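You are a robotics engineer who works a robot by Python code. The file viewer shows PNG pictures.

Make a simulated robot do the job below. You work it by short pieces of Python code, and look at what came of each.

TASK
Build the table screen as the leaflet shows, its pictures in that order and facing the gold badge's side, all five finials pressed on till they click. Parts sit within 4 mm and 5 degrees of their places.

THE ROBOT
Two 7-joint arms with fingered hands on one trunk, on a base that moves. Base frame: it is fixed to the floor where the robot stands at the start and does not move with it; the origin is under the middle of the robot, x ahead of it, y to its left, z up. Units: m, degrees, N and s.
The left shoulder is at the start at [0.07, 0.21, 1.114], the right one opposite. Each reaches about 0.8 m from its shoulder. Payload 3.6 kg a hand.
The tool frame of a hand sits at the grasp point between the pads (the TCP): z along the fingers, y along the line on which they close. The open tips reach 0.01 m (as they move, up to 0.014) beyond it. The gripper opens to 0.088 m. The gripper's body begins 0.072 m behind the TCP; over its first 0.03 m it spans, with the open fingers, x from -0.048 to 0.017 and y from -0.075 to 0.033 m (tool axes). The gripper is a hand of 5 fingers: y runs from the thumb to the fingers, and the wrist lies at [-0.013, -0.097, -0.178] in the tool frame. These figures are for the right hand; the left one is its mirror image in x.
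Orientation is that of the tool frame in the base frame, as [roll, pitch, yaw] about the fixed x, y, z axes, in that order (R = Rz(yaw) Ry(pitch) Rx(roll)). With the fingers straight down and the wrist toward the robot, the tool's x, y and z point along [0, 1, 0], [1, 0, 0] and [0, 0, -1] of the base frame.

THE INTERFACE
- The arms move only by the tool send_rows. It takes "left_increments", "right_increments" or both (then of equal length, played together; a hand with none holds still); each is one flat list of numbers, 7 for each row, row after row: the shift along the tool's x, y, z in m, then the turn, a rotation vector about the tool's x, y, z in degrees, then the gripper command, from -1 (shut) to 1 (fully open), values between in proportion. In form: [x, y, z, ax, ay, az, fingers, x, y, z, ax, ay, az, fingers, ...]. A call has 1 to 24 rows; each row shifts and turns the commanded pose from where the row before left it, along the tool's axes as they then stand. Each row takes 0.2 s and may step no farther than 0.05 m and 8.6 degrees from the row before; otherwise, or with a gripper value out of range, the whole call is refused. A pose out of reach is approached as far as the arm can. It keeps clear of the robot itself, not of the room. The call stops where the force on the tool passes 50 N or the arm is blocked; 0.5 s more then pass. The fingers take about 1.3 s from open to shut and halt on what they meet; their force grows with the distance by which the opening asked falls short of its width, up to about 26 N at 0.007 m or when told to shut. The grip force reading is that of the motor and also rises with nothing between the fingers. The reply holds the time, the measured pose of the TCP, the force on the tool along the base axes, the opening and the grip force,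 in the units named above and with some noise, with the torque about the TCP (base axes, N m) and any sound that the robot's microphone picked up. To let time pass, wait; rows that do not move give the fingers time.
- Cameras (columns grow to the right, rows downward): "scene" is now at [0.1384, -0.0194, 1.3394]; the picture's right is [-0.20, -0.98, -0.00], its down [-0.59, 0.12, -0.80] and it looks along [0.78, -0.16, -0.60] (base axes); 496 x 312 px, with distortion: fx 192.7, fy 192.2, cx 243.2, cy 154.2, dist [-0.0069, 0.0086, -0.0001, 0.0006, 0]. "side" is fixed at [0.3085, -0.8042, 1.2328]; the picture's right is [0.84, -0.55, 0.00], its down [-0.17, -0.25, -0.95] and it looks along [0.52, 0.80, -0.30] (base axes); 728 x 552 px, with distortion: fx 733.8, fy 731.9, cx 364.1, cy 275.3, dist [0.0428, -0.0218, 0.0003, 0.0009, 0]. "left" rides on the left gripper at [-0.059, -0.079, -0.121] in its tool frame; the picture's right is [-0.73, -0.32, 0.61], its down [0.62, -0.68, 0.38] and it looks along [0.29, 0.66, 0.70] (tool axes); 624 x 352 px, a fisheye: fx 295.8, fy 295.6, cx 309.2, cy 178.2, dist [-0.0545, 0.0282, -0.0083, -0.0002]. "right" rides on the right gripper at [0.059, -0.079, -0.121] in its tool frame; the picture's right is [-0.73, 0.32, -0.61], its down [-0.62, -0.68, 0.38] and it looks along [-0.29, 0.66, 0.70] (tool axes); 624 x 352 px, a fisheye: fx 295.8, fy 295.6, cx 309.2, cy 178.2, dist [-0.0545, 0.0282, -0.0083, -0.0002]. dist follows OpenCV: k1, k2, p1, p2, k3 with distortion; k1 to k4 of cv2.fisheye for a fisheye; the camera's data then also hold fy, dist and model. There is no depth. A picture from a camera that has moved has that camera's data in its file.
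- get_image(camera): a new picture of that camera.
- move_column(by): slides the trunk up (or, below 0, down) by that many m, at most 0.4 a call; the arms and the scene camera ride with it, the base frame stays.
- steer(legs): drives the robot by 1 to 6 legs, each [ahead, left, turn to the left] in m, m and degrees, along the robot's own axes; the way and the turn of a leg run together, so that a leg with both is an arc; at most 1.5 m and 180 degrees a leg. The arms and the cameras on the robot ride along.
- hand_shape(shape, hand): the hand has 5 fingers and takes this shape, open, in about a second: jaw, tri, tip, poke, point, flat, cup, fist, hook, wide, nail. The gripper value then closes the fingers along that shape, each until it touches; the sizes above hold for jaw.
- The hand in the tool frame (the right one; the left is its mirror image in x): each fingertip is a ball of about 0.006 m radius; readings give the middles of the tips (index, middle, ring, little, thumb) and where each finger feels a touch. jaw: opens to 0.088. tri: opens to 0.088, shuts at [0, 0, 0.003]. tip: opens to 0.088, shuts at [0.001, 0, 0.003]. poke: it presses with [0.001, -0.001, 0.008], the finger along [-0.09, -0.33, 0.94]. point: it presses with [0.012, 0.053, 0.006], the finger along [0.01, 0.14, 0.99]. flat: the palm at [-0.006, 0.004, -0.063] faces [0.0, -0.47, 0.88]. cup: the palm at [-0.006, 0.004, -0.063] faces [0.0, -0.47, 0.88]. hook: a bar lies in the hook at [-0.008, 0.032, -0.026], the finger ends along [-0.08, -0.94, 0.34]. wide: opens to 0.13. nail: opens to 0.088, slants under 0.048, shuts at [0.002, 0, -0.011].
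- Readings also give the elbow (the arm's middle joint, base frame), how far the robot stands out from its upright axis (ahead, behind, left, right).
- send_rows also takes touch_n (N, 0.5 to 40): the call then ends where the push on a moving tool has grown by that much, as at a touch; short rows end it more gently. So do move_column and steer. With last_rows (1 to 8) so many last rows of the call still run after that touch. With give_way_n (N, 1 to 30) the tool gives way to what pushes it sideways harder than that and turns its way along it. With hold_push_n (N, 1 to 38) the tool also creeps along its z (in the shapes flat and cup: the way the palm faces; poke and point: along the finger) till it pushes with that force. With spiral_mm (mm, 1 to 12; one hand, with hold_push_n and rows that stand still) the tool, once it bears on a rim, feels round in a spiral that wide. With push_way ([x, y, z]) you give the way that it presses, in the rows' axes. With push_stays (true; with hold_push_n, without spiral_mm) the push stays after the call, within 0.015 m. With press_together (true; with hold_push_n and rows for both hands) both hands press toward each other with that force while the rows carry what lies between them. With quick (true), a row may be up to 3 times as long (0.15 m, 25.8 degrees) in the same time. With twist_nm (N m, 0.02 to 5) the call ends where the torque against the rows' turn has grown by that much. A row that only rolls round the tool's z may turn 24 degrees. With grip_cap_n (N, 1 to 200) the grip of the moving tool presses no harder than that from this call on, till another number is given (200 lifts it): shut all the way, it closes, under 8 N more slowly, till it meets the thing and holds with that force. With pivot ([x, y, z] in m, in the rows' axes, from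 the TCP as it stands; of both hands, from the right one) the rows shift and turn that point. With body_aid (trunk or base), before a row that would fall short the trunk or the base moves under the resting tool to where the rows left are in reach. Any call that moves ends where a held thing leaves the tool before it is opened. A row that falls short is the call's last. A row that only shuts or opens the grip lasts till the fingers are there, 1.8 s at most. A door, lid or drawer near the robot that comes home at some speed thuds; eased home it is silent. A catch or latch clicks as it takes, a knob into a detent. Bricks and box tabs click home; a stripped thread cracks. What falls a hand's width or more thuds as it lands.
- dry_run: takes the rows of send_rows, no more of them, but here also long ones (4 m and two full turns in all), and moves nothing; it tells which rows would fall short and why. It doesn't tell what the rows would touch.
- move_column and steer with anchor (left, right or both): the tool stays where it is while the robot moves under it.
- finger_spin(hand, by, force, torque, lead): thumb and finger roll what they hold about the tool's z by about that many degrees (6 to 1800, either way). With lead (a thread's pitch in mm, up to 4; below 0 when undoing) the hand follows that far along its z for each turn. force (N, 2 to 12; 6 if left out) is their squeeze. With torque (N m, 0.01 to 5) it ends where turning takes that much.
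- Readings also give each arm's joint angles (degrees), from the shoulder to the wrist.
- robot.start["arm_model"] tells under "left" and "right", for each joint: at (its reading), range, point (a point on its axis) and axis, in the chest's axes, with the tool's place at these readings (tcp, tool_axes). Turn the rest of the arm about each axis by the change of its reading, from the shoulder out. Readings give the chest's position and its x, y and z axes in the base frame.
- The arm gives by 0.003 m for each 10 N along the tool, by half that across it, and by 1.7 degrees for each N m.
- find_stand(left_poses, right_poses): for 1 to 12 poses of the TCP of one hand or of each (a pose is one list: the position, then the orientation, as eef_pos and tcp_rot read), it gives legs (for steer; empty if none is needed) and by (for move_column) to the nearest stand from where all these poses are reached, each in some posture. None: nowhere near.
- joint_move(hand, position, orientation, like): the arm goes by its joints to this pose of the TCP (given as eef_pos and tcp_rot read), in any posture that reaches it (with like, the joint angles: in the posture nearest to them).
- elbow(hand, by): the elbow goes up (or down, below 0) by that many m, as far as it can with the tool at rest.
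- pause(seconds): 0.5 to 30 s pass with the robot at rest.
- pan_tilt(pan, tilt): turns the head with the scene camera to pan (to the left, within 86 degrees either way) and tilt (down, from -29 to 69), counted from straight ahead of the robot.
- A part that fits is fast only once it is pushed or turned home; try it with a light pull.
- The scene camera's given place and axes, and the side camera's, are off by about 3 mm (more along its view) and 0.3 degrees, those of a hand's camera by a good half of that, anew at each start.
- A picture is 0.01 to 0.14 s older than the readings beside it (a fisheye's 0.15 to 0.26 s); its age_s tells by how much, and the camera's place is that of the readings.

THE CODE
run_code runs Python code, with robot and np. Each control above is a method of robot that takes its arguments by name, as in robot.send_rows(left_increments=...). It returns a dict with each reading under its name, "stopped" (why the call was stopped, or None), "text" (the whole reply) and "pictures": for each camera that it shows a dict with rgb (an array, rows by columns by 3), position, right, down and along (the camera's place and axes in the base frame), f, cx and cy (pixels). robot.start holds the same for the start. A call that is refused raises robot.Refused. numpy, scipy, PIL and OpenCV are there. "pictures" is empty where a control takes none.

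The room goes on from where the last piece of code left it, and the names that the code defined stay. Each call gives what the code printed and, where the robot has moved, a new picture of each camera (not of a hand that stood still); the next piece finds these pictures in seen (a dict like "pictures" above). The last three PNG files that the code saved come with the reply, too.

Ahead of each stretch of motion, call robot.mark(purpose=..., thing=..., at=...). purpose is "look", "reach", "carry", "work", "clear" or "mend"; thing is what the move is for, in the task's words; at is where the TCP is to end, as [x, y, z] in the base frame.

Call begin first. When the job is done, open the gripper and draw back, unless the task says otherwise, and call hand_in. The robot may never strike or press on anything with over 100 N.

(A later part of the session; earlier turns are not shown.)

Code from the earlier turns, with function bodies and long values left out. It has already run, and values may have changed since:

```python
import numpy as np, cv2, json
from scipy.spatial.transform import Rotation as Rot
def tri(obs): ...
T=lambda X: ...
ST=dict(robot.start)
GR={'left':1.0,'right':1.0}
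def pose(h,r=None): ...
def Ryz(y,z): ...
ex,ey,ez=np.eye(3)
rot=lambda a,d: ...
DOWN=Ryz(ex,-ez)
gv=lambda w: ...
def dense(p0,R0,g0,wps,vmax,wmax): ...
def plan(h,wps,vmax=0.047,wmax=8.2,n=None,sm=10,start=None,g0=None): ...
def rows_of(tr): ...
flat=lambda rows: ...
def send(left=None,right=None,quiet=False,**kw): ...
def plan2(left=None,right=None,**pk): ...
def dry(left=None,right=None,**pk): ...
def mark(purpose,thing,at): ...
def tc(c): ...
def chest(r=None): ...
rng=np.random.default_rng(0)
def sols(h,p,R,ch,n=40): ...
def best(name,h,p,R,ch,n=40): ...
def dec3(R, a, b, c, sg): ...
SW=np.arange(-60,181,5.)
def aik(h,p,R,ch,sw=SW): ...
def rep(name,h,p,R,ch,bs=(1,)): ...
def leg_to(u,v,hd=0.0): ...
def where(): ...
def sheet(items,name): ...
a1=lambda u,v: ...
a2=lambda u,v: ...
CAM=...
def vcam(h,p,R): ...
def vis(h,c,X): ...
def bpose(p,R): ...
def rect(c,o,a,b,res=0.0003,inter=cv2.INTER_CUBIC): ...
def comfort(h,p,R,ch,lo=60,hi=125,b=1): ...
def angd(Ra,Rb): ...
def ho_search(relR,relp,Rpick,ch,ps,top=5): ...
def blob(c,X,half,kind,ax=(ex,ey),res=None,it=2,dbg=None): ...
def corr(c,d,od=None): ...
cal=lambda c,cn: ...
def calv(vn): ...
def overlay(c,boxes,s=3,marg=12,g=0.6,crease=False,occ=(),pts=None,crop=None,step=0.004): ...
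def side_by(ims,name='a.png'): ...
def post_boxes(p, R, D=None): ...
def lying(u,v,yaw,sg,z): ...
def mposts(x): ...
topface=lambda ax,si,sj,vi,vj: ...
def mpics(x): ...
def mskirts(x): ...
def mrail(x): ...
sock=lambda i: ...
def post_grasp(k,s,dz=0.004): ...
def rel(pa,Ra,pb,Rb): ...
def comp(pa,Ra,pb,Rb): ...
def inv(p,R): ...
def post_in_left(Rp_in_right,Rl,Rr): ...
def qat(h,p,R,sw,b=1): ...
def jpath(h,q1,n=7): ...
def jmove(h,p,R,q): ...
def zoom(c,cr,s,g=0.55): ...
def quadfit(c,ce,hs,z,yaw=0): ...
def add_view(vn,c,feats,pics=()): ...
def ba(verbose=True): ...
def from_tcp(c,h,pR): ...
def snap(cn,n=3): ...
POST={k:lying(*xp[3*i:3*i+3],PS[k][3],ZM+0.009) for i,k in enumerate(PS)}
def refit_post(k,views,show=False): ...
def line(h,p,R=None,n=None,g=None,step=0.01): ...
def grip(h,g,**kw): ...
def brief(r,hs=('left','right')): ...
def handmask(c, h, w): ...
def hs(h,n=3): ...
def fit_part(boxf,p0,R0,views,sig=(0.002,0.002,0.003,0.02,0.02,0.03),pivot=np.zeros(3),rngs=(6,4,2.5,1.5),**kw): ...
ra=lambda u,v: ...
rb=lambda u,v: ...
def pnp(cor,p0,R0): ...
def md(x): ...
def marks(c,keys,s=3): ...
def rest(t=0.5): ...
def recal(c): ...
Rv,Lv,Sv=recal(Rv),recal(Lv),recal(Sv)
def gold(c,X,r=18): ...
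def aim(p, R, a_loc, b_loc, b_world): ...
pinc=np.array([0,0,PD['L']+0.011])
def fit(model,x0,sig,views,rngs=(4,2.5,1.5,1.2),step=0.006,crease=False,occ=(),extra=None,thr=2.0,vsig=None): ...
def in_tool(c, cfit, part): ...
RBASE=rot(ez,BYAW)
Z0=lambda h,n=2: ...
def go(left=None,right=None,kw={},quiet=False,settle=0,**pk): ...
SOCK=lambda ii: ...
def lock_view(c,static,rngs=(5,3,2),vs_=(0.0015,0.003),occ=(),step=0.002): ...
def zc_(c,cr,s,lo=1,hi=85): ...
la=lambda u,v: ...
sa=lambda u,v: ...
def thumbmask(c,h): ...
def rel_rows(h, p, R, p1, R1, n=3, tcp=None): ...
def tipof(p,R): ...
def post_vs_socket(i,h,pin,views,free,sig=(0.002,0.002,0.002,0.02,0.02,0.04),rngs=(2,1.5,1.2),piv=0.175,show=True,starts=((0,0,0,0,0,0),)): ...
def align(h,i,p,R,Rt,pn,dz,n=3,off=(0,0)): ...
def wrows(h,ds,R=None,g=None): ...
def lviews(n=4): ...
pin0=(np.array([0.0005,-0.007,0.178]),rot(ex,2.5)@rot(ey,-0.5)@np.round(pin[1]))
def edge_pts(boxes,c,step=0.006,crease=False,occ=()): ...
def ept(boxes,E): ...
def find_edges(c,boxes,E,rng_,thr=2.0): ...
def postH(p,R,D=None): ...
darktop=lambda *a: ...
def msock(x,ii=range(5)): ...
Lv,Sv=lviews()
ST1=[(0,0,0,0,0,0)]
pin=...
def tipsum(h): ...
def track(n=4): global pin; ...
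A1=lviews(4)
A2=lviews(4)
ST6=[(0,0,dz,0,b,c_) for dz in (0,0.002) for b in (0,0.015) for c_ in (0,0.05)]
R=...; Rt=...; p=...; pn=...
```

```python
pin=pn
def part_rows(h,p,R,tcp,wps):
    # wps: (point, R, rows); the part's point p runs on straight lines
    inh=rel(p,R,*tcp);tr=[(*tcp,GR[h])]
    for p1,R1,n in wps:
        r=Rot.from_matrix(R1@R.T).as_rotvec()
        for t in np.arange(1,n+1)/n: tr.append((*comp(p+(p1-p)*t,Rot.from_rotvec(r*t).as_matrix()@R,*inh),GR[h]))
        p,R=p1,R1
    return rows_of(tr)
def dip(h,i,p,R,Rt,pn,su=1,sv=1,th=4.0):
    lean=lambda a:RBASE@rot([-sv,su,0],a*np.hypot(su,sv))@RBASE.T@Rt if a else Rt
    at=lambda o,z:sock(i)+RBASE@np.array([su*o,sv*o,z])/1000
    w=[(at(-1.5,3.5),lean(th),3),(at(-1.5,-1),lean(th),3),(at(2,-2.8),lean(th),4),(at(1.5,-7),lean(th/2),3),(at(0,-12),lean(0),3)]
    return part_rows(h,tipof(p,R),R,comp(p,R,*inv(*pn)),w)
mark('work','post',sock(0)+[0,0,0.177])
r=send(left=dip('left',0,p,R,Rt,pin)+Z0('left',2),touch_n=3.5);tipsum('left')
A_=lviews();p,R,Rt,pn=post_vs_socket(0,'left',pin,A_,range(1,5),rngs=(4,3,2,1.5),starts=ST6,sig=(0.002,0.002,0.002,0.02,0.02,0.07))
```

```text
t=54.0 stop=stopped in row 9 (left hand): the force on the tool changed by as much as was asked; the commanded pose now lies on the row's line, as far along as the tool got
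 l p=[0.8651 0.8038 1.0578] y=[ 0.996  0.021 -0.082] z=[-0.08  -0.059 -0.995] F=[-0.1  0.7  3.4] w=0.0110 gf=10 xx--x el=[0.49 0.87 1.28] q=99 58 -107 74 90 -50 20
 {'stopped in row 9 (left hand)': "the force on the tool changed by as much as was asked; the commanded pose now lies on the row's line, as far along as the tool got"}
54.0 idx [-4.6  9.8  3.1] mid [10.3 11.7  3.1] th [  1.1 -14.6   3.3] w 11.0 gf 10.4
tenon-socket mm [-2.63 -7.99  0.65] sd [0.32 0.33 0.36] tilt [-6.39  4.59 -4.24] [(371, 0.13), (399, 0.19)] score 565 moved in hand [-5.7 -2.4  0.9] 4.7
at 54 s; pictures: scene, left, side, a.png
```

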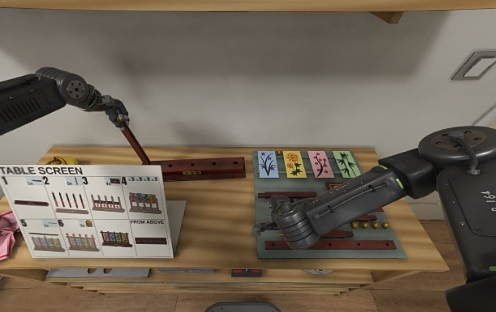

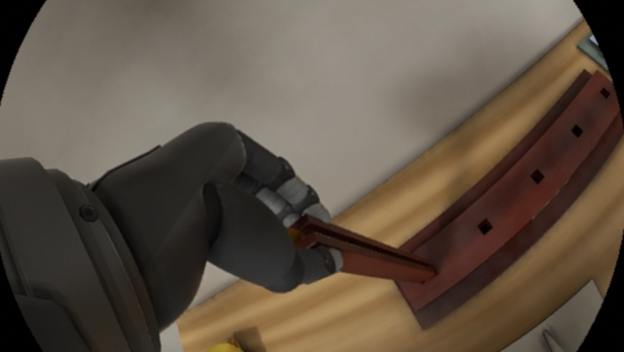

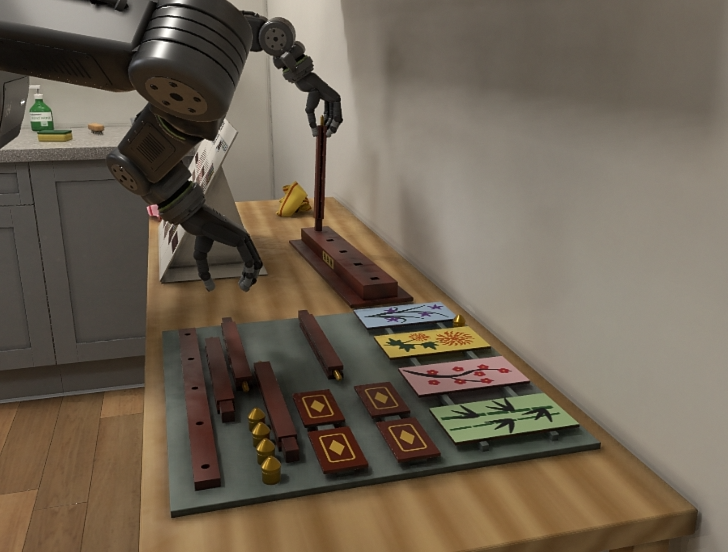

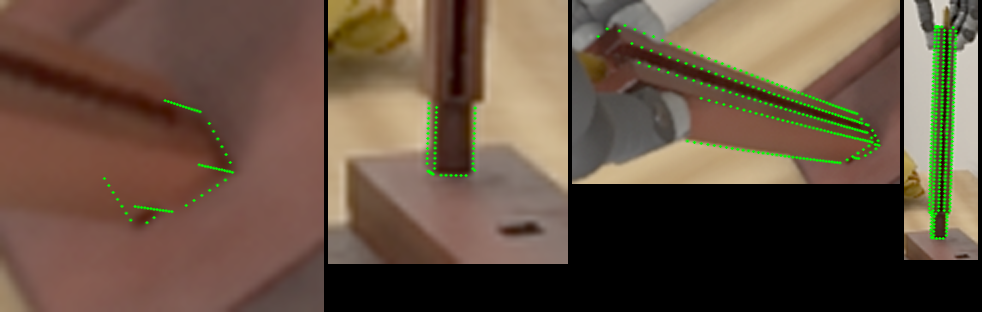

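```python
mark('mend','post',sock(0)+[0,0,0.206])
pe,Re=comp(*comp(p,R,*inv(*pn)),*pin);pe[2]+=0.005
r=send(left=wrows('left',[[0,0,0.005]])+align('left',0,pe,Re,Rt,pin,0.003,4)+Z0('left',3));tipsum('left')
ST7=[(0,0,0,a,b,c_) for a,b,c_ in ((0,0,0),(0,0.02,0),(0,-0.02,0),(0.02,0,0),(-0.02,0,0),(0,0,0.07),(0,0,-0.07))]
SG=(0.002,0.002,0.002,0.02,0.02,0.07)
A_=lviews();p,R,Rt,pin=post_vs_socket(0,'left',pin,A_,range(1,5),rngs=(4,3,2,1.5),starts=ST7,sig=SG)
```

```text
t=55.6 stop=None
 l p=[0.851  0.7891 1.0591] y=[ 0.999  0.032 -0.016] z=[-0.017  0.026 -1.   ] F=[-0.3  0.1  2.5] w=0.0096 gf=10 xx--x el=[0.48 0.88 1.28] q=102 61 -110 86 76 -50 33
 {'left_mean force': [-0.5, 0.01, 2.02]}
55.6 idx [-5.  10.2  2.6] mid [ 9.7 10.7  3.2] th [ -1.  -14.6   2.8] w 9.6 gf 10.2
tenon-socket mm [ 3.27 -6.57 -0.05] sd [0.32 0.33 0.38] tilt [-1.61 -1.05 -1.48] [(369, 0.11), (425, 0.18)] score 594 moved in hand [-6.3  3.3  1.7] 2.8
at 56 s; pictures: scene, left, side, a.png
```

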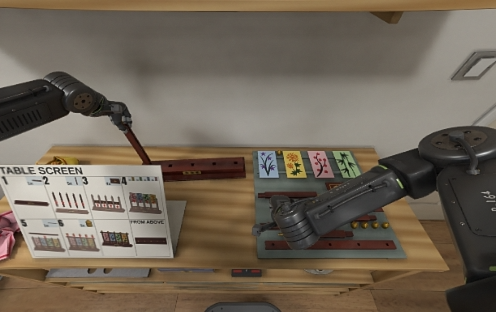

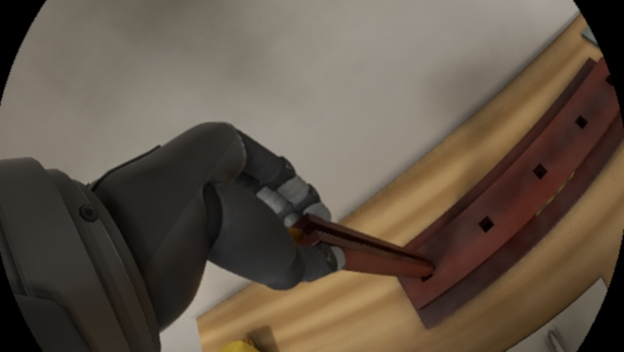

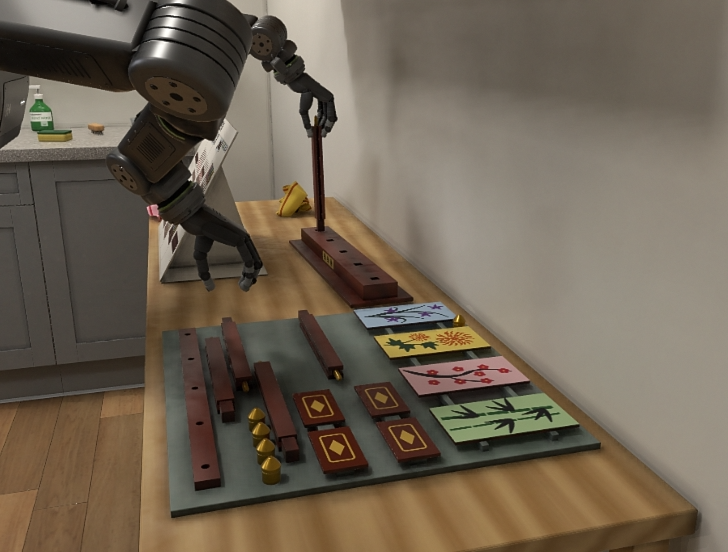

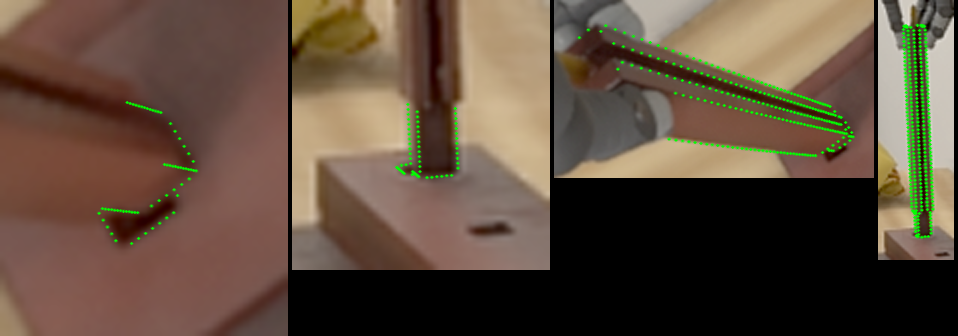

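```python
def meas(i,free,starts=ST7,show=False,rngs=(4,3,2,1.5),n=3):
    global p,R,Rt,pin,A_
    A_=lviews(n);p,R,Rt,pin=post_vs_socket(i,'left',pin,A_,free,rngs=rngs,starts=starts,sig=SG,show=show)
    return RBASE.T@(tipof(p,R)-sock(i))
r=send(left=wrows('left',[[0,0,0.003]]*2)+Z0('left',3));tipsum('left')
e=meas(0,range(1,5))
r=send(left=align('left',0,p,R,Rt,pin,0.003,3)+Z0('left',3));tipsum('left')
e=meas(0,range(1,5),show=True)
```

```text
t=56.7 stop=None
 l p=[0.8505 0.7899 1.0637] y=[ 0.999  0.033 -0.01 ] z=[-0.011  0.022 -1.   ] F=[ 0.1 -0.4 -0.7] w=0.0096 gf=10 xx--x el=[0.48 0.88 1.29] q=102 62 -109 86 76 -50 33
 {'left_mean force': [-0.08, -0.19, 0.17]}
56.7 idx [-5.  10.2  2.6] mid [ 9.7 10.7  3.2] th [ -1.  -14.6   2.8] w 9.6 gf 9.9
tenon-socket mm [ 1.79 -5.56  3.34] sd [0.33 0.33 0.42] tilt [-1.55 -0.78 -1.4 ] [(370, 0.11), (423, 0.18)] score 596 moved in hand [ 1.  -1.   0.8] 0.5
t=58.0 stop=None
 l p=[0.8521 0.7891 1.0643] y=[ 0.998  0.053 -0.023] z=[-0.025  0.046 -0.999] F=[-0.8 -0.2  0.6] w=0.0096 gf=10 xx--x el=[0.48 0.88 1.29] q=102 60 -110 86 74 -52 35
 {'left_mean force': [-0.35, -0.02, -0.15]}
58.0 idx [-5.  10.2  2.6] mid [ 9.7 10.7  3.2] th [ -1.  -14.6   2.8] w 9.6 gf 9.9
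tenon-socket mm [ 1.03 -0.56  4.04] sd [0.33 0.35 0.42] tilt [-0.13 -0.01 -0.49] [(370, 0.12), (431, 0.18)] score 603 moved in hand [-0.3 -0.2 -0.2] 0.3
at 58 s; pictures: scene, left, side, a.png
```

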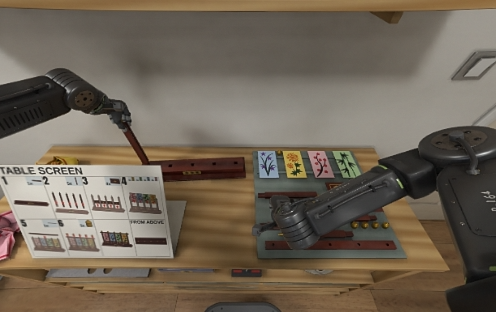

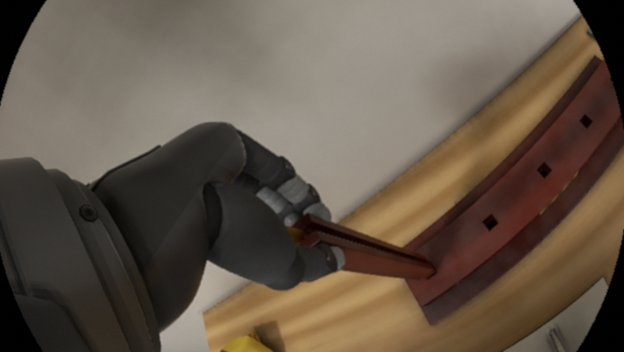

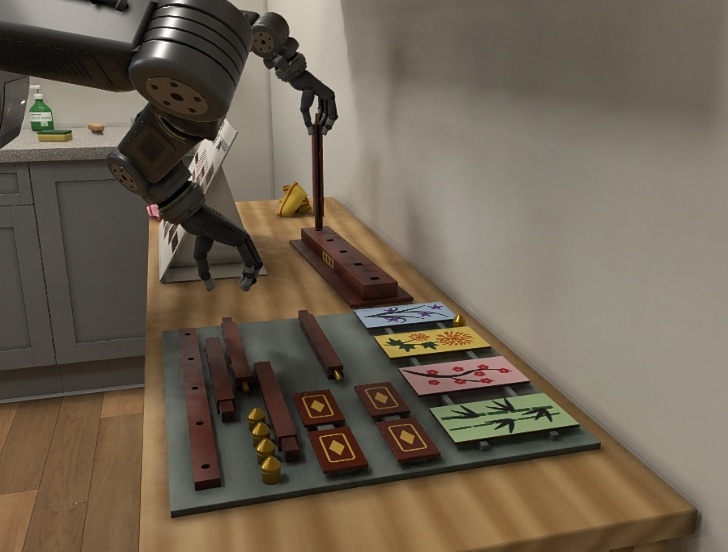

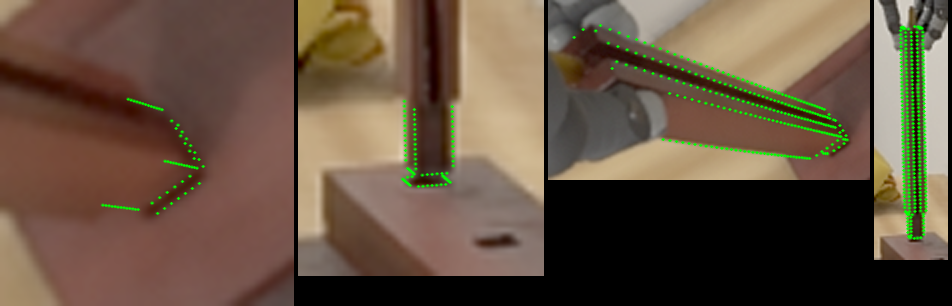

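```python
mark('work','post',sock(0)+[0,0,0.177])
def nudge(h,e,z): 
    r=send(**{h:wrows(h,[RBASE@(np.array([0,0,z])-e)])+Z0(h,2)},quiet=True);p_,R_=pose(h);print('  tcp',p_,R_[:,2].round(4),'F',T(r[h+'_mean force']).round(2) if h+'_mean force' in r else '');return r
for z in (0.0018,0.0012):
    nudge('left',e,z);e=meas(0,range(1,5),starts=ST1,rngs=(2,1.5,1.2),n=5)
    if np.hypot(*e[:2])<0.0003:break
side_by([zc_(A_[0],(405,250,455,300),8,1,95),zc_(A_[1],(305,210,335,245),12,1,60)])
```

```text
tcp [0.8505 0.7901 1.0621] [-0.025   0.0459 -0.9986] F [ 0.3   0.16 -0.25]
tenon-socket mm [-0.25 -1.33  0.78] sd [0.35 0.36 0.42] tilt [-0.51  0.19 -0.38] [(359, 0.13), (415, 0.15)] score 599 moved in hand [-0.8 -0.6  0.7] 0.5
  tcp [0.8518 0.7903 1.062 ] [-0.0251  0.0458 -0.9986] F [ 0.31  0.02 -0.17]
tenon-socket mm [-0.39 -0.3   0.97] sd [0.34 0.35 0.44] tilt [-0.41  0.22 -0.49] [(367, 0.11), (412, 0.15)] score 603 moved in hand [ 0.2  0.1 -0.2] 0.2
at 59 s; pictures: scene, side, a.png
```

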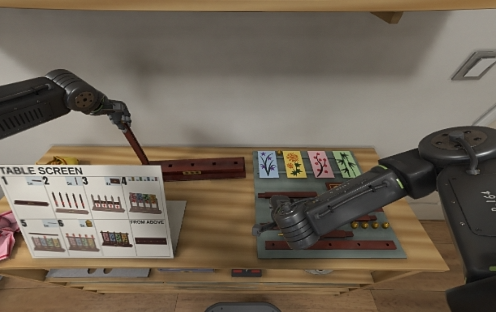

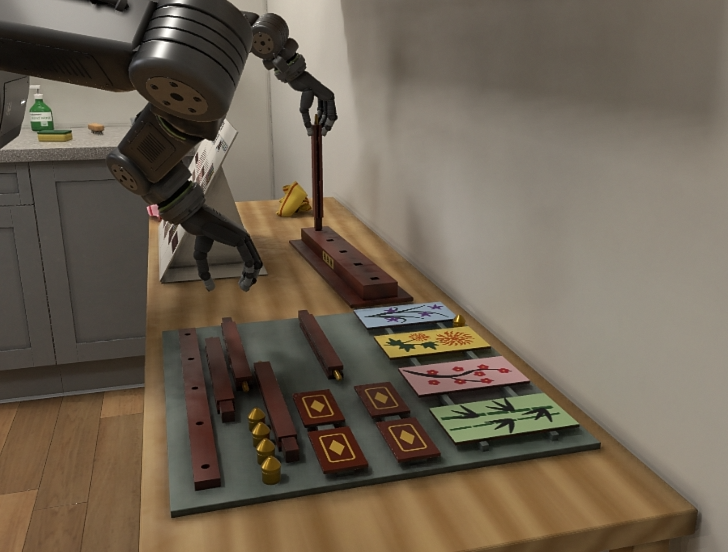

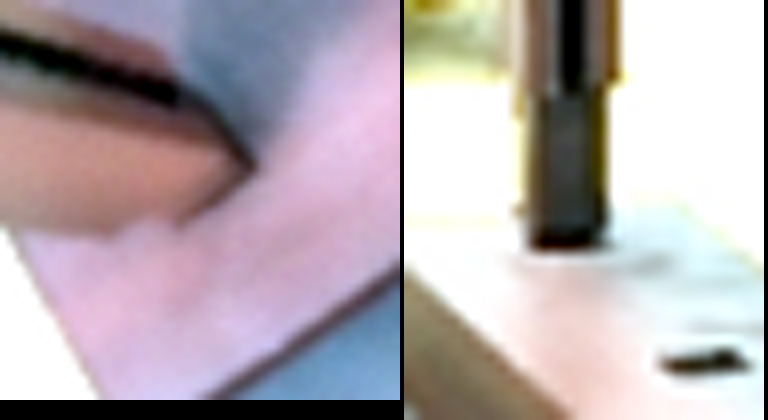

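```python
z0=pose('left')[0][2]
rows=wrows('left',[RBASE@[0.0003,0.0001,0]]+[[0,0,-0.001]]*4+[[0,0,-0.002]]*3)+Z0('left',2)
r=send(left=rows,touch_n=2);print(pose('left')[0][2]-z0)
e=meas(0,range(1,5),starts=ST7,n=3,show=True)
```

```text
t=61.6 stop=None
 l p=[0.8502 0.7915 1.053 ] y=[ 0.998  0.053 -0.023] z=[-0.025  0.046 -0.999] F=[-0.6  0.2 -0.3] w=0.0102 gf=10 xx--x el=[0.48 0.88 1.28] q=101 61 -110 86 74 -51 35
 {'left_mean force': [0.48, 0.11, 0.32]}
-0.009000000000000119
tenon-socket mm [-0.17  0.63 -7.22] sd [0.34 0.36 0.42] tilt [-0.42  0.19 -1.85] [(367, 0.13), (405, 0.15)] score 584 moved in hand [-0.3  0.4 -0.9] 1.3
at 62 s; pictures: scene, left, side, a.png
```

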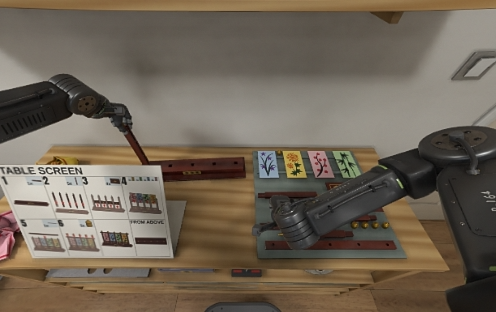

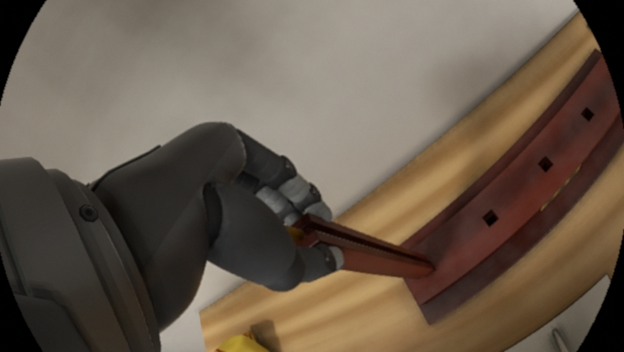

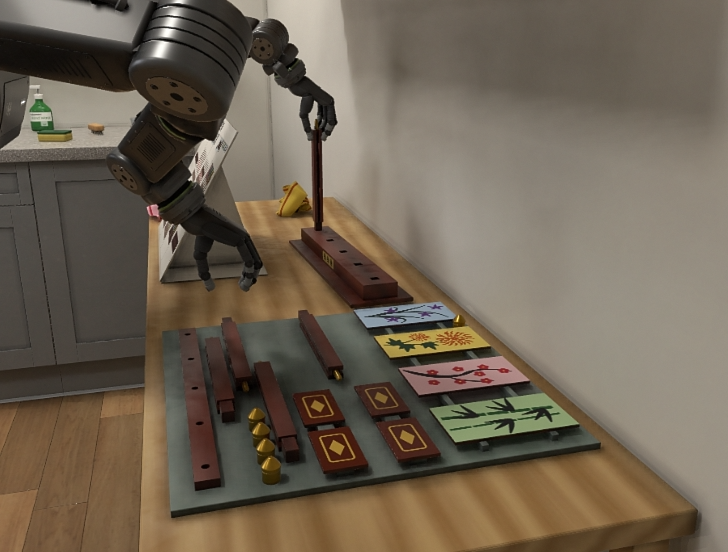

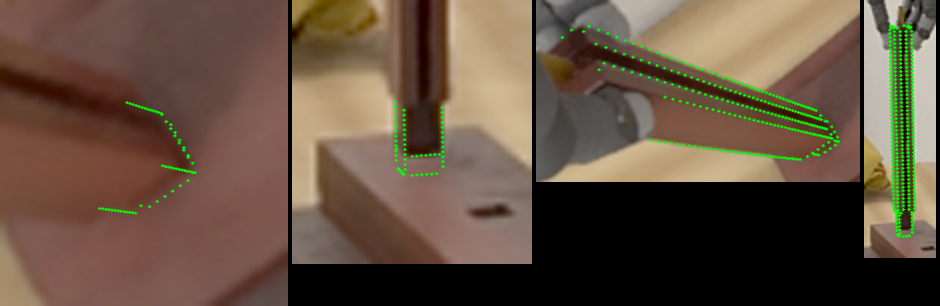

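```python
z0=pose('left')[0][2]
r=send(left=wrows('left',[[0,0,-0.004]]*4+[[0,0,-0.002]]*5),touch_n=6);print(pose('left')[0][2]-z0)
rest();e=meas(0,range(1,5),starts=ST7,n=3,show=True)
```

```text
t=64.0 stop=stopped in row 9 (left hand): the force on the tool changed by as much as was asked; the commanded pose now lies on the row's line, as far along as the tool got
 l p=[0.8516 0.7907 1.0328] y=[ 0.998  0.053 -0.023] z=[-0.025  0.048 -0.999] F=[-0.5 -0.6  2.3] w=0.0106 gf=10 xx--x el=[0.48 0.87 1.27] q=98 60 -110 85 72 -48 37
 {'stopped in row 9 (left hand)': "the force on the tool changed by as much as was asked; the commanded pose now lies on the row's line, as far along as the tool got"}
-0.020199999999999996
tenon-socket mm [ -0.17   0.81 -26.13] sd [0.35 0.38 0.4 ] tilt [ 0.02  0.3  -1.28] [(365, 0.12), (411, 0.16)] score 561 moved in hand [ 0.7 -0.7  0. ] 0.7
at 64 s; pictures: scene, left, side, a.png
```

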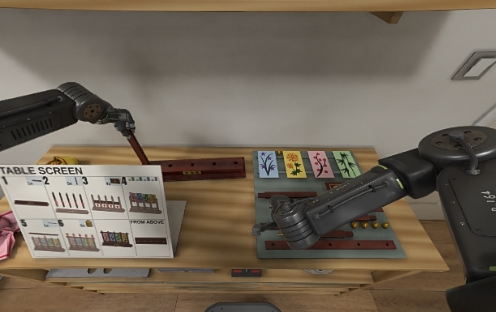

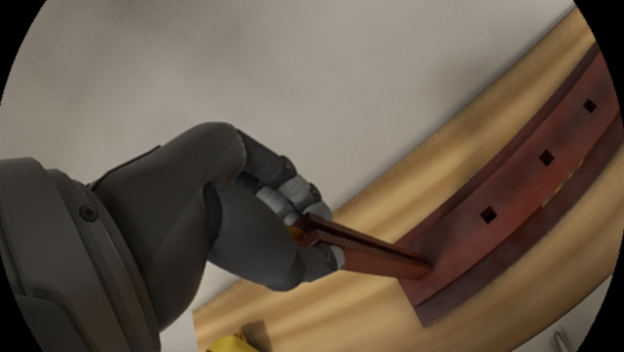

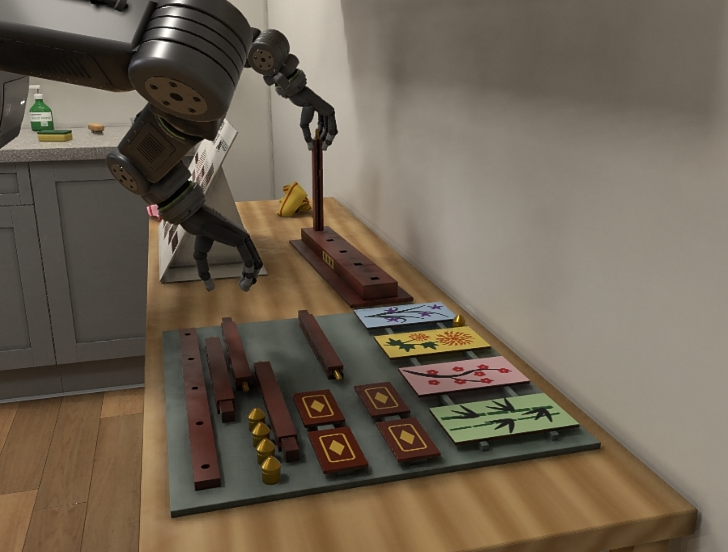

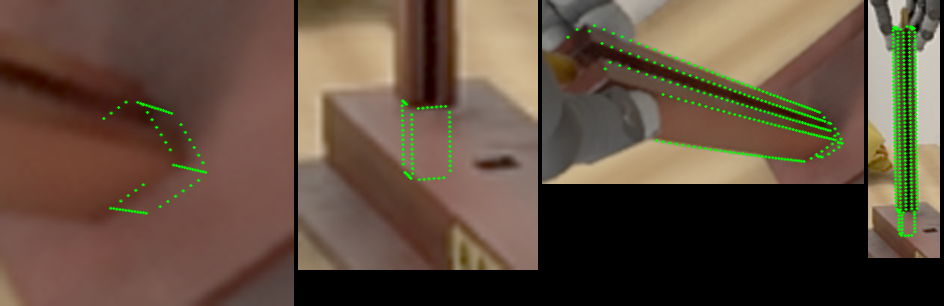

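```python
relB=np.stack([[0,0,1.],np.cross([0,1.,0],[0,0,1.]),[0,1.,0]],1)
def ho_search(relR,relp,Rpick,ch,ps,top=5,yws=range(-40,41,10),pts=(-10,0,10,20,30),rls=(-40,-30,-20,-10,0,10),zmin=0.94):
    res=[]
    for pl_ in ps:
      for yw in yws:
        for pt in pts:
          for rl in rls:
            Rl_=rot(ez,yw)@rot(ey,-pt)@rot(ex,rl)@DOWN
            ml,ol=comfort('left',pl_,Rl_,ch,80,132)
            if ml<10 or ol[4][2]>1.33:continue
            Rr_=Rl_@relR;pr_=np.array(pl_)+Rl_@relp
            mr,orr=comfort('right',pr_,Rr_,ch,50,120)
            if mr<10 or orr[4][2]<zmin or orr[4][1]>0.55:continue
            res.append((round(min(ml,mr,28)-0.1*max(angd(Rl_,DOWN),angd(Rr_,Rpick))-0.05*(angd(Rl_,DOWN)+angd(Rr_,Rpick)),1),pl_,yw,pt,rl,round(ml),round(mr),round(angd(Rl_,DOWN)),round(angd(Rr_,Rpick)),orr[4].round(2)))
    res.sort(key=lambda x:-x[0])
    for x in res[:top]:print(x)
ho_search(relB,np.array([0,0,0.16]),DOWN,chest(),[(0.74,0.46,1.13),(0.78,0.46,1.12),(0.76,0.52,1.13),(0.76,0.40,1.13)])
```

```text
(np.float64(3.0), (0.78, 0.46, 1.12), -10, 0, -20, 23, 24, 22, 126, array([0.58, 0.35, 1.01]))
(np.float64(3.0), (0.78, 0.46, 1.12), -10, 10, -30, 30, 25, 34, 137, array([0.59, 0.33, 1.01]))
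(np.float64(2.7), (0.78, 0.46, 1.12), 0, 0, -40, 30, 26, 40, 145, array([0.6 , 0.29, 1.07]))
(np.float64(2.3), (0.78, 0.46, 1.12), -10, 20, -30, 25, 28, 39, 142, array([0.61, 0.33, 0.98]))
(np.float64(2.3), (0.76, 0.4, 1.13), -10, 10, -30, 25, 27, 34, 137, array([0.57, 0.27, 1.02]))
at 64 s; pictures: none, as the robot has not moved
```

```python
plB=np.array([0.77,0.46,1.12]);RlB=rot(ez,-10)@rot(ey,-5)@rot(ex,-25)@DOWN
mark('clear','post',plB-RlB[:,2]*0.06)
r=grip('left',gv(0.036),quiet=True)
pL,RL=pose('left')
r=go(left=[(pL+[0,0,0.06],RL,None,0.6),(plB-RlB[:,2]*0.06,RlB,gv(0.04))],settle=1)
Rb=hs('right');refit_post('B',[Rb])
pg,Rg=post_grasp('B',0.0155,dz=0.003);print(pg)
pin_r=rel(pg,Rg,*POST['B']);pin_l=(np.array([0.002,0,0.1765]),np.round(relB@pin_r[1]));print(pin_l)
pr,Rr=comp(*comp(plB,RlB,*pin_l),*inv(*pin_r));print(pr)
dry(right=[(pg,Rg),(pg+[0,0,0.07],Rg),(pr,Rr)]);
side_by([overlay(Rb,[b for k in 'AB' for b in post_boxes(*POST[k])],3,crop=(160,200,330,352),pts=[pg+[-0.022,0,-0.003],pg+[0.022,0.005,-0.003]])])
```

```text
t=69.2 stop=None
 l p=[0.7699 0.4886 1.1739] y=[ 0.982 -0.167  0.084] z=[ 0.004 -0.429 -0.903] F=[-0.  -0.3 -0.4] w=0.0393 gf=0  el=[0.52 0.84 1.32] q=105 50 -96 114 74 -49 72
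refit B [-0.5  1.   0.6] [(45, 0.15)]
[0.6146 0.3177 0.8413]
(array([0.002 , 0.    , 0.1765]), array([[ 1.,  0.,  0.],
       [ 0., -1.,  0.],
       [ 0.,  0., -1.]]))
[0.7682 0.3931 0.9735]
21 rows: right hand would fall short: row 9, 10, 11, 12, 13, 14, 15, 16, 17, 18, 19 (row 9: joint 3, 6 at its end (1 is at the shoulder); short by 0.002 m and 3.0 degrees; another posture of the arm reaches the last pose; with body_aid the robot looks for a place from which the rows are in reach)
right fingertips at the last pose, as now bent (base frame): [[0.863, 0.159, 0.961], [0.864, 0.165, 0.973], [0.863, 0.172, 0.986], [0.857, 0.185, 0.995], [0.842, 0.126, 0.984]]
at 69 s; pictures: scene, left, side, a.png
```

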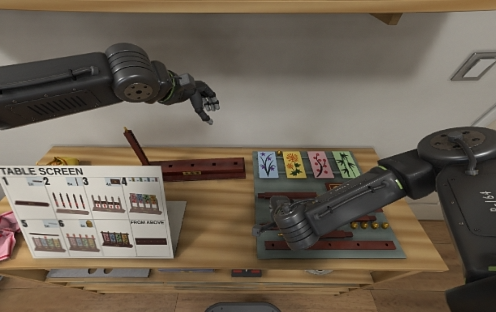

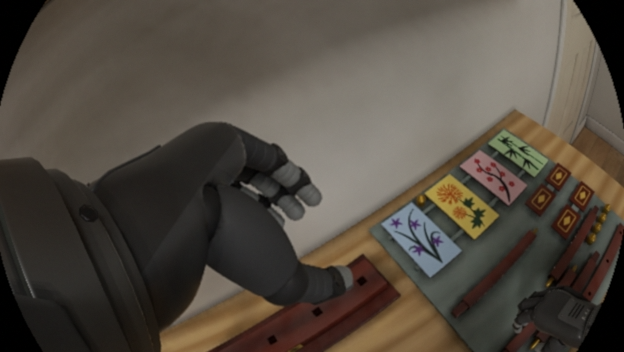

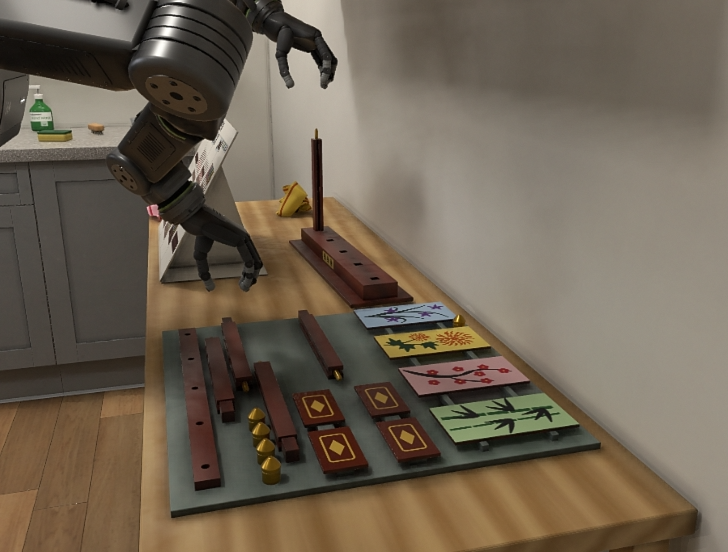

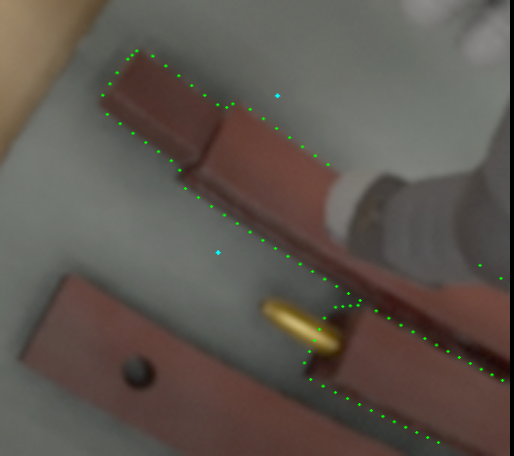

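```python
def swnow(h):
    Q,El,M,L,W=aik(h,*pose(h),chest());return SW[np.linalg.norm(El-T(ST[h+'_elbow']),axis=1).argmin()]
def band(h,wps,every=3,start=None,ch=None):
    tr=plan(h,wps,start=start);ch=ch or chest()
    for k,(p_,R_,g_) in list(enumerate(tr))[::every]:
        o=aik(h,p_,R_,ch)
        if o is None:print(k,'out');continue
        Q,El,M,L,W=o;s='%2d L%.2f'%(k,L)
        for b in (1,0):
            ok=M[b]>4
            if ok.any():i=M[b].argmax();s+=' |%s %d..%d best %d (%s) elz %.2f'%('+-'[b],SW[ok].min(),SW[ok].max(),SW[i],' '.join('%.0f'%x for x in Q[b,i]),El[i,2])
            if b==1 and ok.any():break
        print(s)
print(swnow('right'));band('right',[(pg,Rg),(pg+[0,0,0.07],Rg),(pr,Rr)],2)
```

```text
105.0
 0 L0.29 |- 115..125 best 120 (97 26 -138 133 25 -75 131) elz 1.27
 2 L0.33 |- -30..120 best -20 (-19 -10 -15 126 -19 -72 6) elz 0.97
 4 L0.29 |- 120..125 best 125 (100 22 -142 133 26 -74 134) elz 1.28
 6 L0.30 |- -25..-20 best -25 (-16 -16 -21 131 -30 -75 -11) elz 0.97
 8 L0.32 |- -25..-10 best -20 (-14 -12 -26 127 -35 -70 -16) elz 0.96
10 L0.33 |- -25..5 best -15 (-12 -8 -30 124 -38 -64 -22) elz 0.96
12 L0.34 |- -30..20 best -5 (-7 -0 -35 121 -39 -61 -25) elz 0.95
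14 L0.36 |- -30..40 best 0 (-4 3 -37 118 -40 -54 -34) elz 0.95
16 L0.37 |- -25..60 best 5 (-2 6 -38 116 -38 -47 -45) elz 0.95
18 L0.38 |- -25..85 best 10 (1 9 -38 113 -33 -39 -59) elz 0.95
20 L0.39 |- -25..115 best 15 (4 11 -38 110 -24 -32 -77) elz 0.96
at 69 s; pictures: none, as the robot has not moved
```

```python
def fmap(h,wps,start=None,ch=None,every=2,b=1):
    tr=plan(h,wps,start=start);ch=ch or chest();print('   sw '+''.join('%-4d'%s for s in SW[::4]))
    for k,(p_,R_,g_) in list(enumerate(tr))[::every]:
        o=aik(h,p_,R_,ch)
        if o is None:print(k,'out');continue
        Q,El,M,L,W=o;print('%2d    '%k+''.join('.' if m<2 else str(min(9,int(m/5))) for m in M[b])+' L%.2f q7 %.0f q6 %.0f'%(L,Q[b,30,6],Q[b,30,5]))
fmap('right',[(pg,Rg),(pg+[0,0,0.035],Rg),([0.71,0.32,0.90],Rg),(pr,Rr)])
c_=chest();fmap('right',[(pg,Rg),(pg+[0,0,0.05],Rg),(pr+[0,0.04,0],Rr)],ch=(c_[0]+[0,0.12,0.03],c_[1]))
```

```text
sw -60 -40 -20 0   20  40  60  80  100 120 140 160 180 
 0    ..................................0011........... L0.29 q7 104 q6 -85
 2    ......01111000..................000110........... L0.33 q7 106 q6 -81
 4    .......00.....................001112210.......... L0.34 q7 99 q6 -78
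 6    ........0....................00112222110......... L0.37 q7 88 q6 -76
 8    ........11100....................0011210......... L0.37 q7 78 q6 -82
10    .......0112211100....................010......... L0.37 q7 67 q6 -86
12    .......0122332211100............................. L0.38 q7 55 q6 -88
14    .......0123344433221100.......................... L0.38 q7 42 q6 -87
16    .......11233455544332211100...................... L0.38 q7 29 q6 -84
18    .......112344566665544332211100.................. L0.39 q7 16 q6 -79
20    .......1123445666666665544332221100.............. L0.39 q7 3 q6 -71
22    .......1123445666666666665544332211100........... L0.39 q7 -6 q6 -65
   sw -60 -40 -20 0   20  40  60  80  100 120 140 160 180 
 0    ...........00000001111111222222222220............ L0.29 q7 82 q6 -66
 2    ........012222222333333333333333333310........... L0.33 q7 85 q6 -61
 4    ........01111111111112222222222222221............ L0.31 q7 82 q6 -67
 6    .......012222222222211111111111111111............ L0.31 q7 76 q6 -74
 8    .......01233333332222111110000................... L0.31 q7 67 q6 -79
10    .......122333333333322211100..................... L0.32 q7 57 q6 -82
12    ......01233444444444332221100.................... L0.34 q7 46 q6 -82
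14    ......0123344444444444433221100.................. L0.35 q7 34 q6 -79
16    ......012334555555555555443322110................ L0.36 q7 22 q6 -73
18    .......112345666666666666655433221100............ L0.38 q7 10 q6 -64
20    ........123445666666666666666554433211........... L0.39 q7 -1 q6 -54
at 69 s; pictures: none, as the robot has not moved
```

```python
def pathmargin(h,poses,sw,ch):
    best=None
    for p_,R_ in poses:
        o=aik(h,p_,R_,ch,sw)
        if o is None:return -50
        Q,El,M,L,W=o;m=M[1]
        if best is None:best=m.copy()
        else:
            jump=np.abs(Q[1][:,4:]-Qp[:,4:]).max(1)>100
            best=np.minimum(np.maximum(np.maximum(np.r_[best[1:],-99],np.r_[-99,best[:-1]]),best),np.where(jump,-20,m))
        Qp=Q[1]
    return best.max()
def interp(a,b,n):
    r=Rot.from_matrix(a[1].T@b[1]).as_rotvec();return [(a[0]+(b[0]-a[0])*t,a[1]@Rot.from_rotvec(r*t).as_matrix()) for t in np.arange(1,n+1)/n]
def via(h,a,b,sw=np.arange(95,126,10.),n=250,zlo=None,ch=None,spread=0.05,want=16,ok=None):
    ch=ch or chest();m0=interp(a,b,2)[0];bx=np.zeros(6);bs=None
    def mid(x):return m0[0]+x[:3],Rot.from_rotvec(x[3:]).as_matrix()@m0[1]
    def sc(x):
        m=mid(x);P_=interp(a,m,5)+interp(m,b,5)
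        if ok and not all(ok(*q) for q in P_):return -99,0
        mg=pathmargin(h,P_[1:-1],sw,ch);ln=sum(max(np.linalg.norm(s[0]-t[0])/0.047,angd(s[1],t[1])/8.2) for s,t in ((a,m),(m,b)))
        return min(mg,want)-0.8*ln-20*np.linalg.norm(x[:3]),mg
    bs=sc(bx)
    for i in range(n):
        x=bx+rng.normal(size=6)*np.array([spread]*3+[0.35]*3)*(1-i/n*0.85)*0.7;s=sc(x)
        if s[0]>bs[0]:bs,bx=s,x
    m=mid(bx);print('via margin %.0f'%bs[1],bx.round(2),'rot %.0f+%.0f'%(angd(a[1],m[1]),angd(m[1],b[1])));return m
a=(pg+[0.005,0,0.04],Rg)
okB=lambda p_,R_:min((p_+R_@CAM['right'][0])[2]-0.89,(p_-R_[:,0]*0.2)[2]-0.87,p_[2]-0.875)>0
mB=via('right',a,(pr,Rr),ok=okB);print(mB)
wB=[(a[0],Rg),mB,(pr,Rr)]
fmap('right',[(pg,Rg)]+wB);dry(right=[(pg,Rg)]+wB);
```

```text
via margin 16 [ 0.05 -0.01  0.02  0.24  0.36  0.46] rot 72+76
(array([0.7472, 0.3426, 0.9448]), array([[-0.8124,  0.3626,  0.4566],
       [ 0.3618,  0.9276, -0.093 ],
       [-0.4573,  0.0896, -0.8848]]))
   sw -60 -40 -20 0   20  40  60  80  100 120 140 160 180 
 0    ..................................0011........... L0.29 q7 104 q6 -85
 2    ......01111000..................000110........... L0.33 q7 106 q6 -80
 4    .......1100....................0011110........... L0.31 q7 96 q6 -79
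 6    .......0111000000000000011111122222211........... L0.32 q7 79 q6 -71
 8    .......01111111111112222233333444443210.......... L0.34 q7 61 q6 -61
10    .........000011112223334444444444443210.......... L0.35 q7 40 q6 -50
12    ............001112233444555555555543210.......... L0.37 q7 18 q6 -40
14    ........0111222223334444555555555543211.......... L0.37 q7 17 q6 -48
16    ........1123444444444444555555555543211.......... L0.36 q7 13 q6 -55
18    .......01233455555555555544444333333210.......... L0.37 q7 7 q6 -61
20    .......01234456666666665554443332221110.......... L0.38 q7 -1 q6 -64
22    .......1123445666666666665544332211100........... L0.39 q7 -6 q6 -65
22 rows: every row is in reach
right fingertips at the last pose, as now bent (base frame): [[0.863, 0.159, 0.961], [0.864, 0.165, 0.974], [0.863, 0.172, 0.986], [0.857, 0.184, 0.996], [0.841, 0.126, 0.984]]
at 69 s; pictures: scene, side
```

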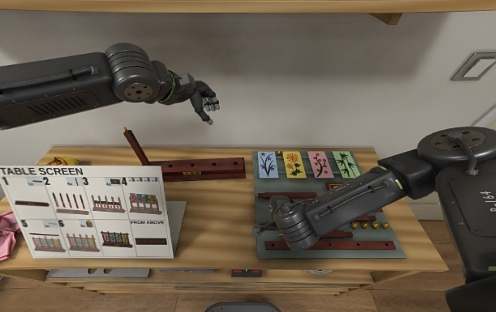

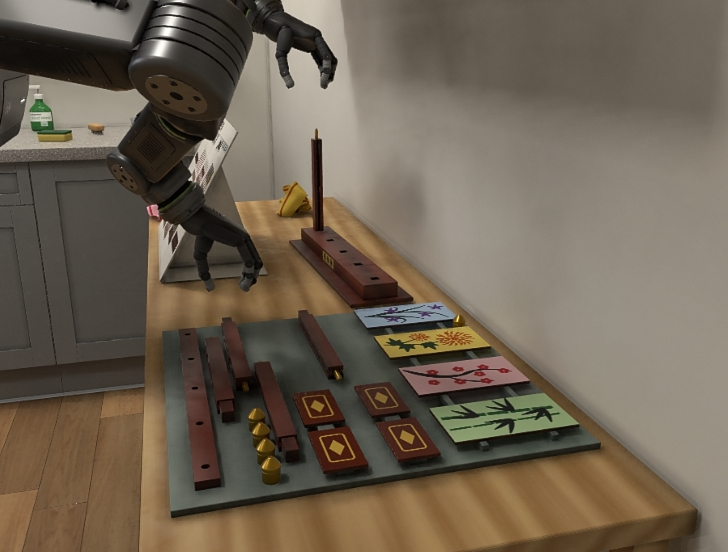

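```python
mark('reach','post',pg)
p0,R0_=pose('right')
r=send(right=line('right',pg+[0,0,0.025],Rg,n=2),quiet=True)
r=send(right=line('right',pg,Rg,n=4),touch_n=5)
if not r['stopped']:
    r=grip('right',-1,grip_cap_n=14);tipsum('right');print(r['right_touch'])
```

```text
t=71.6 stop=None
 r p=[0.6126 0.3208 0.8426] y=[ 1.    -0.005 -0.002] z=[-0.002  0.002 -1.   ] F=[ 0.8 -0.6  0.4] w=0.0328 gf=0  el=[0.57 0.06 1.18] q=76 31 -129 124 14 -78 121
t=73.0 stop=None
 r p=[0.6124 0.3207 0.8425] y=[ 1.    -0.005 -0.002] z=[-0.002  0.002 -1.   ] F=[0.  0.5 0. ] w=0.0156 gf=14 xxxxx el=[0.57 0.06 1.18] q=76 31 -129 124 14 -78 121
 {'right_mean force': [0.39, 0.12, 0.07]}
73.0 idx [ 4.2 11.4  3. ] mid [-10.3  11.6   2.8] th [ -0.4 -16.9   1.3] w 15.6 gf 14.0
[[0.0044, 0.0071, 0.0016], [-0.0106, 0.0075, 0.001], [-0.0225, 0.0074, 0.0005], [-0.0372, 0.0064, -0.0058], [-0.0002, -0.0131, 0.0007]]
at 73 s; pictures: scene, right, side
```

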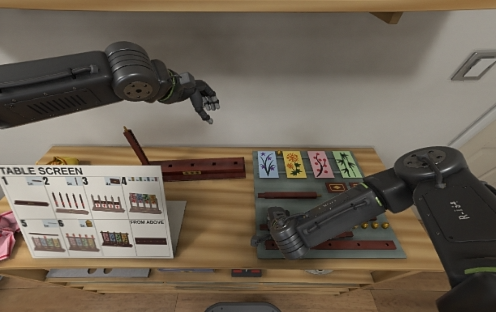

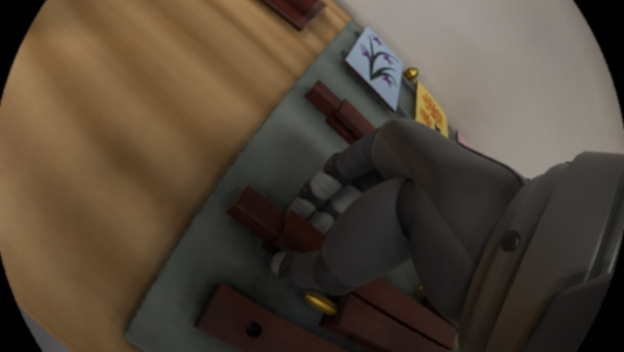

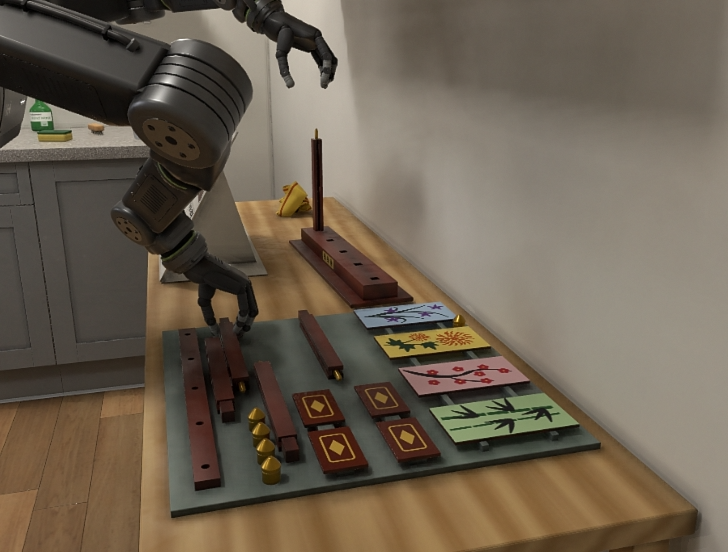

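```python
mark('carry','post',pr)
pin_r=(np.array([0.0125,-0.003,0.004]),np.round(pin_r[1]));pr,Rr=comp(*comp(plB,RlB,*pin_l),*inv(*pin_r))
r=send(right=line('right',pose('right')[0]+[0.003,0,0.04],Rg,n=4));tipsum('right')
Sv=snap('side',2);pp=comp(*pose('right'),*pin_r)
side_by([overlay(Sv,postH(*pp),4,marg=25)])
```

```text
t=74.3 stop=None
 r p=[0.6171 0.3185 0.8818] y=[ 1.    -0.005  0.005] z=[ 0.005 -0.004 -1.   ] F=[ 0.1  0.3 -0.7] w=0.0124 gf=14 xxx-x el=[0.57 0.05 1.2 ] q=82 33 -127 130 19 -80 119
74.3 idx [ 6.3 10.   3.7] mid [-8.7 10.7  2.6] th [  0.2 -14.6   2. ] w 12.4 gf 13.7
at 74 s; pictures: scene, right, side, a.png
```

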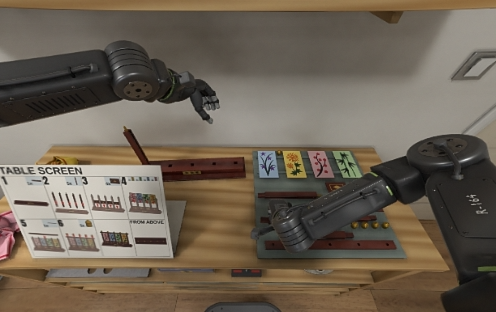

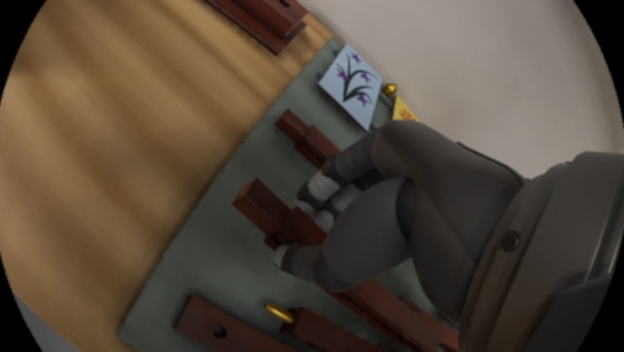

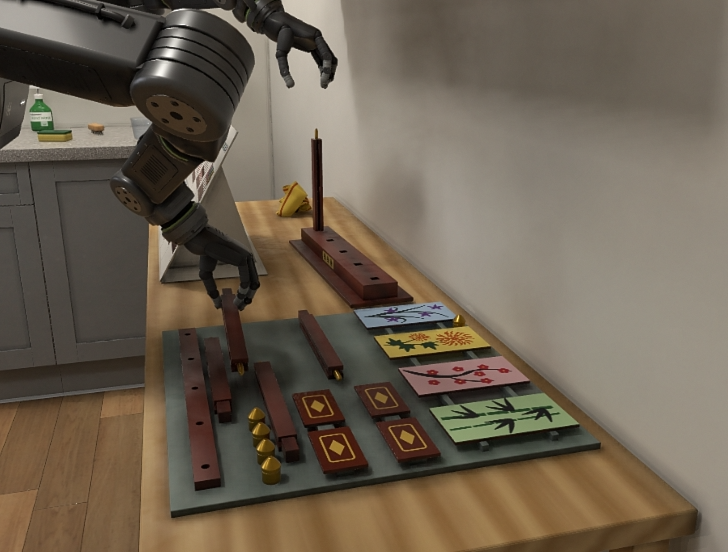

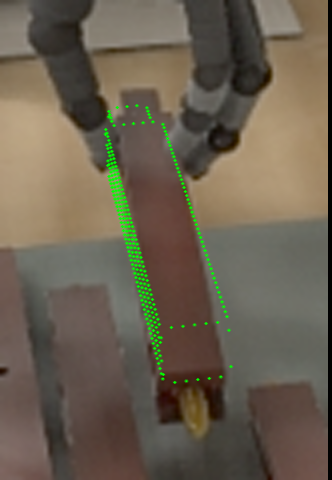

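```python
p0,R0_=pose('right')
r=go(right=[(p0+[0.015,0,0.02],Rg,None,0.6),mB,(pr-RlB[:,2]*-0.004,Rr)],settle=2);tipsum('right')
def ho_fit(pin_r,s,views=None,show=True):
    global Rv,Lv,Sv
    Rv=hs('right');Lv=hs('left');Sv=snap('side')
    pp=comp(*pose('right'),*pin_r);X=pp[0]+pp[1]@pinc
    ob=[(c,gold(c,X,r_)) for c,r_ in ((Lv,70),(Sv,18),(Rv,45))];ob=[o for o in ob if o[1] is not None and (o[0]['name']!='right' or vis('right',o[0],X[None])[0])]
    X1,e=tri(ob);print('pin',X1-X,e,[o[0]['name'] for o in ob])
    return pp,X1
pp,X1=ho_fit(pin_r,0.0125)
p1=aim(*pp,np.array([0,0,0.02]),pinc,X1)
side_by([overlay(Rv,postH(*p1),2),overlay(Lv,postH(*p1),3,pts=[X1]),overlay(Sv,postH(*p1),3,pts=[X1])])
```

```text
t=79.0 stop=None
 r p=[0.7694 0.3927 0.9656] y=[ 0.19   0.887 -0.42 ] z=[ 0.982 -0.17   0.085] F=[ 0.6  0.2 -0.2] w=0.0128 gf=14 xxx-x el=[0.57 0.09 1.15] q=71 26 -120 110 -31 -69 2
 {'right_mean force': [0.41, 0.74, -0.2]}
79.0 idx [ 6.3 10.   3.7] mid [-8.7 10.7  2.6] th [  0.7 -16.2   1.6] w 12.8 gf 14.5
pin [ 0.1467 -0.0603 -0.2032] [array([0., 0.])] ['left']
at 79 s; pictures: scene, right, side, a.png
```

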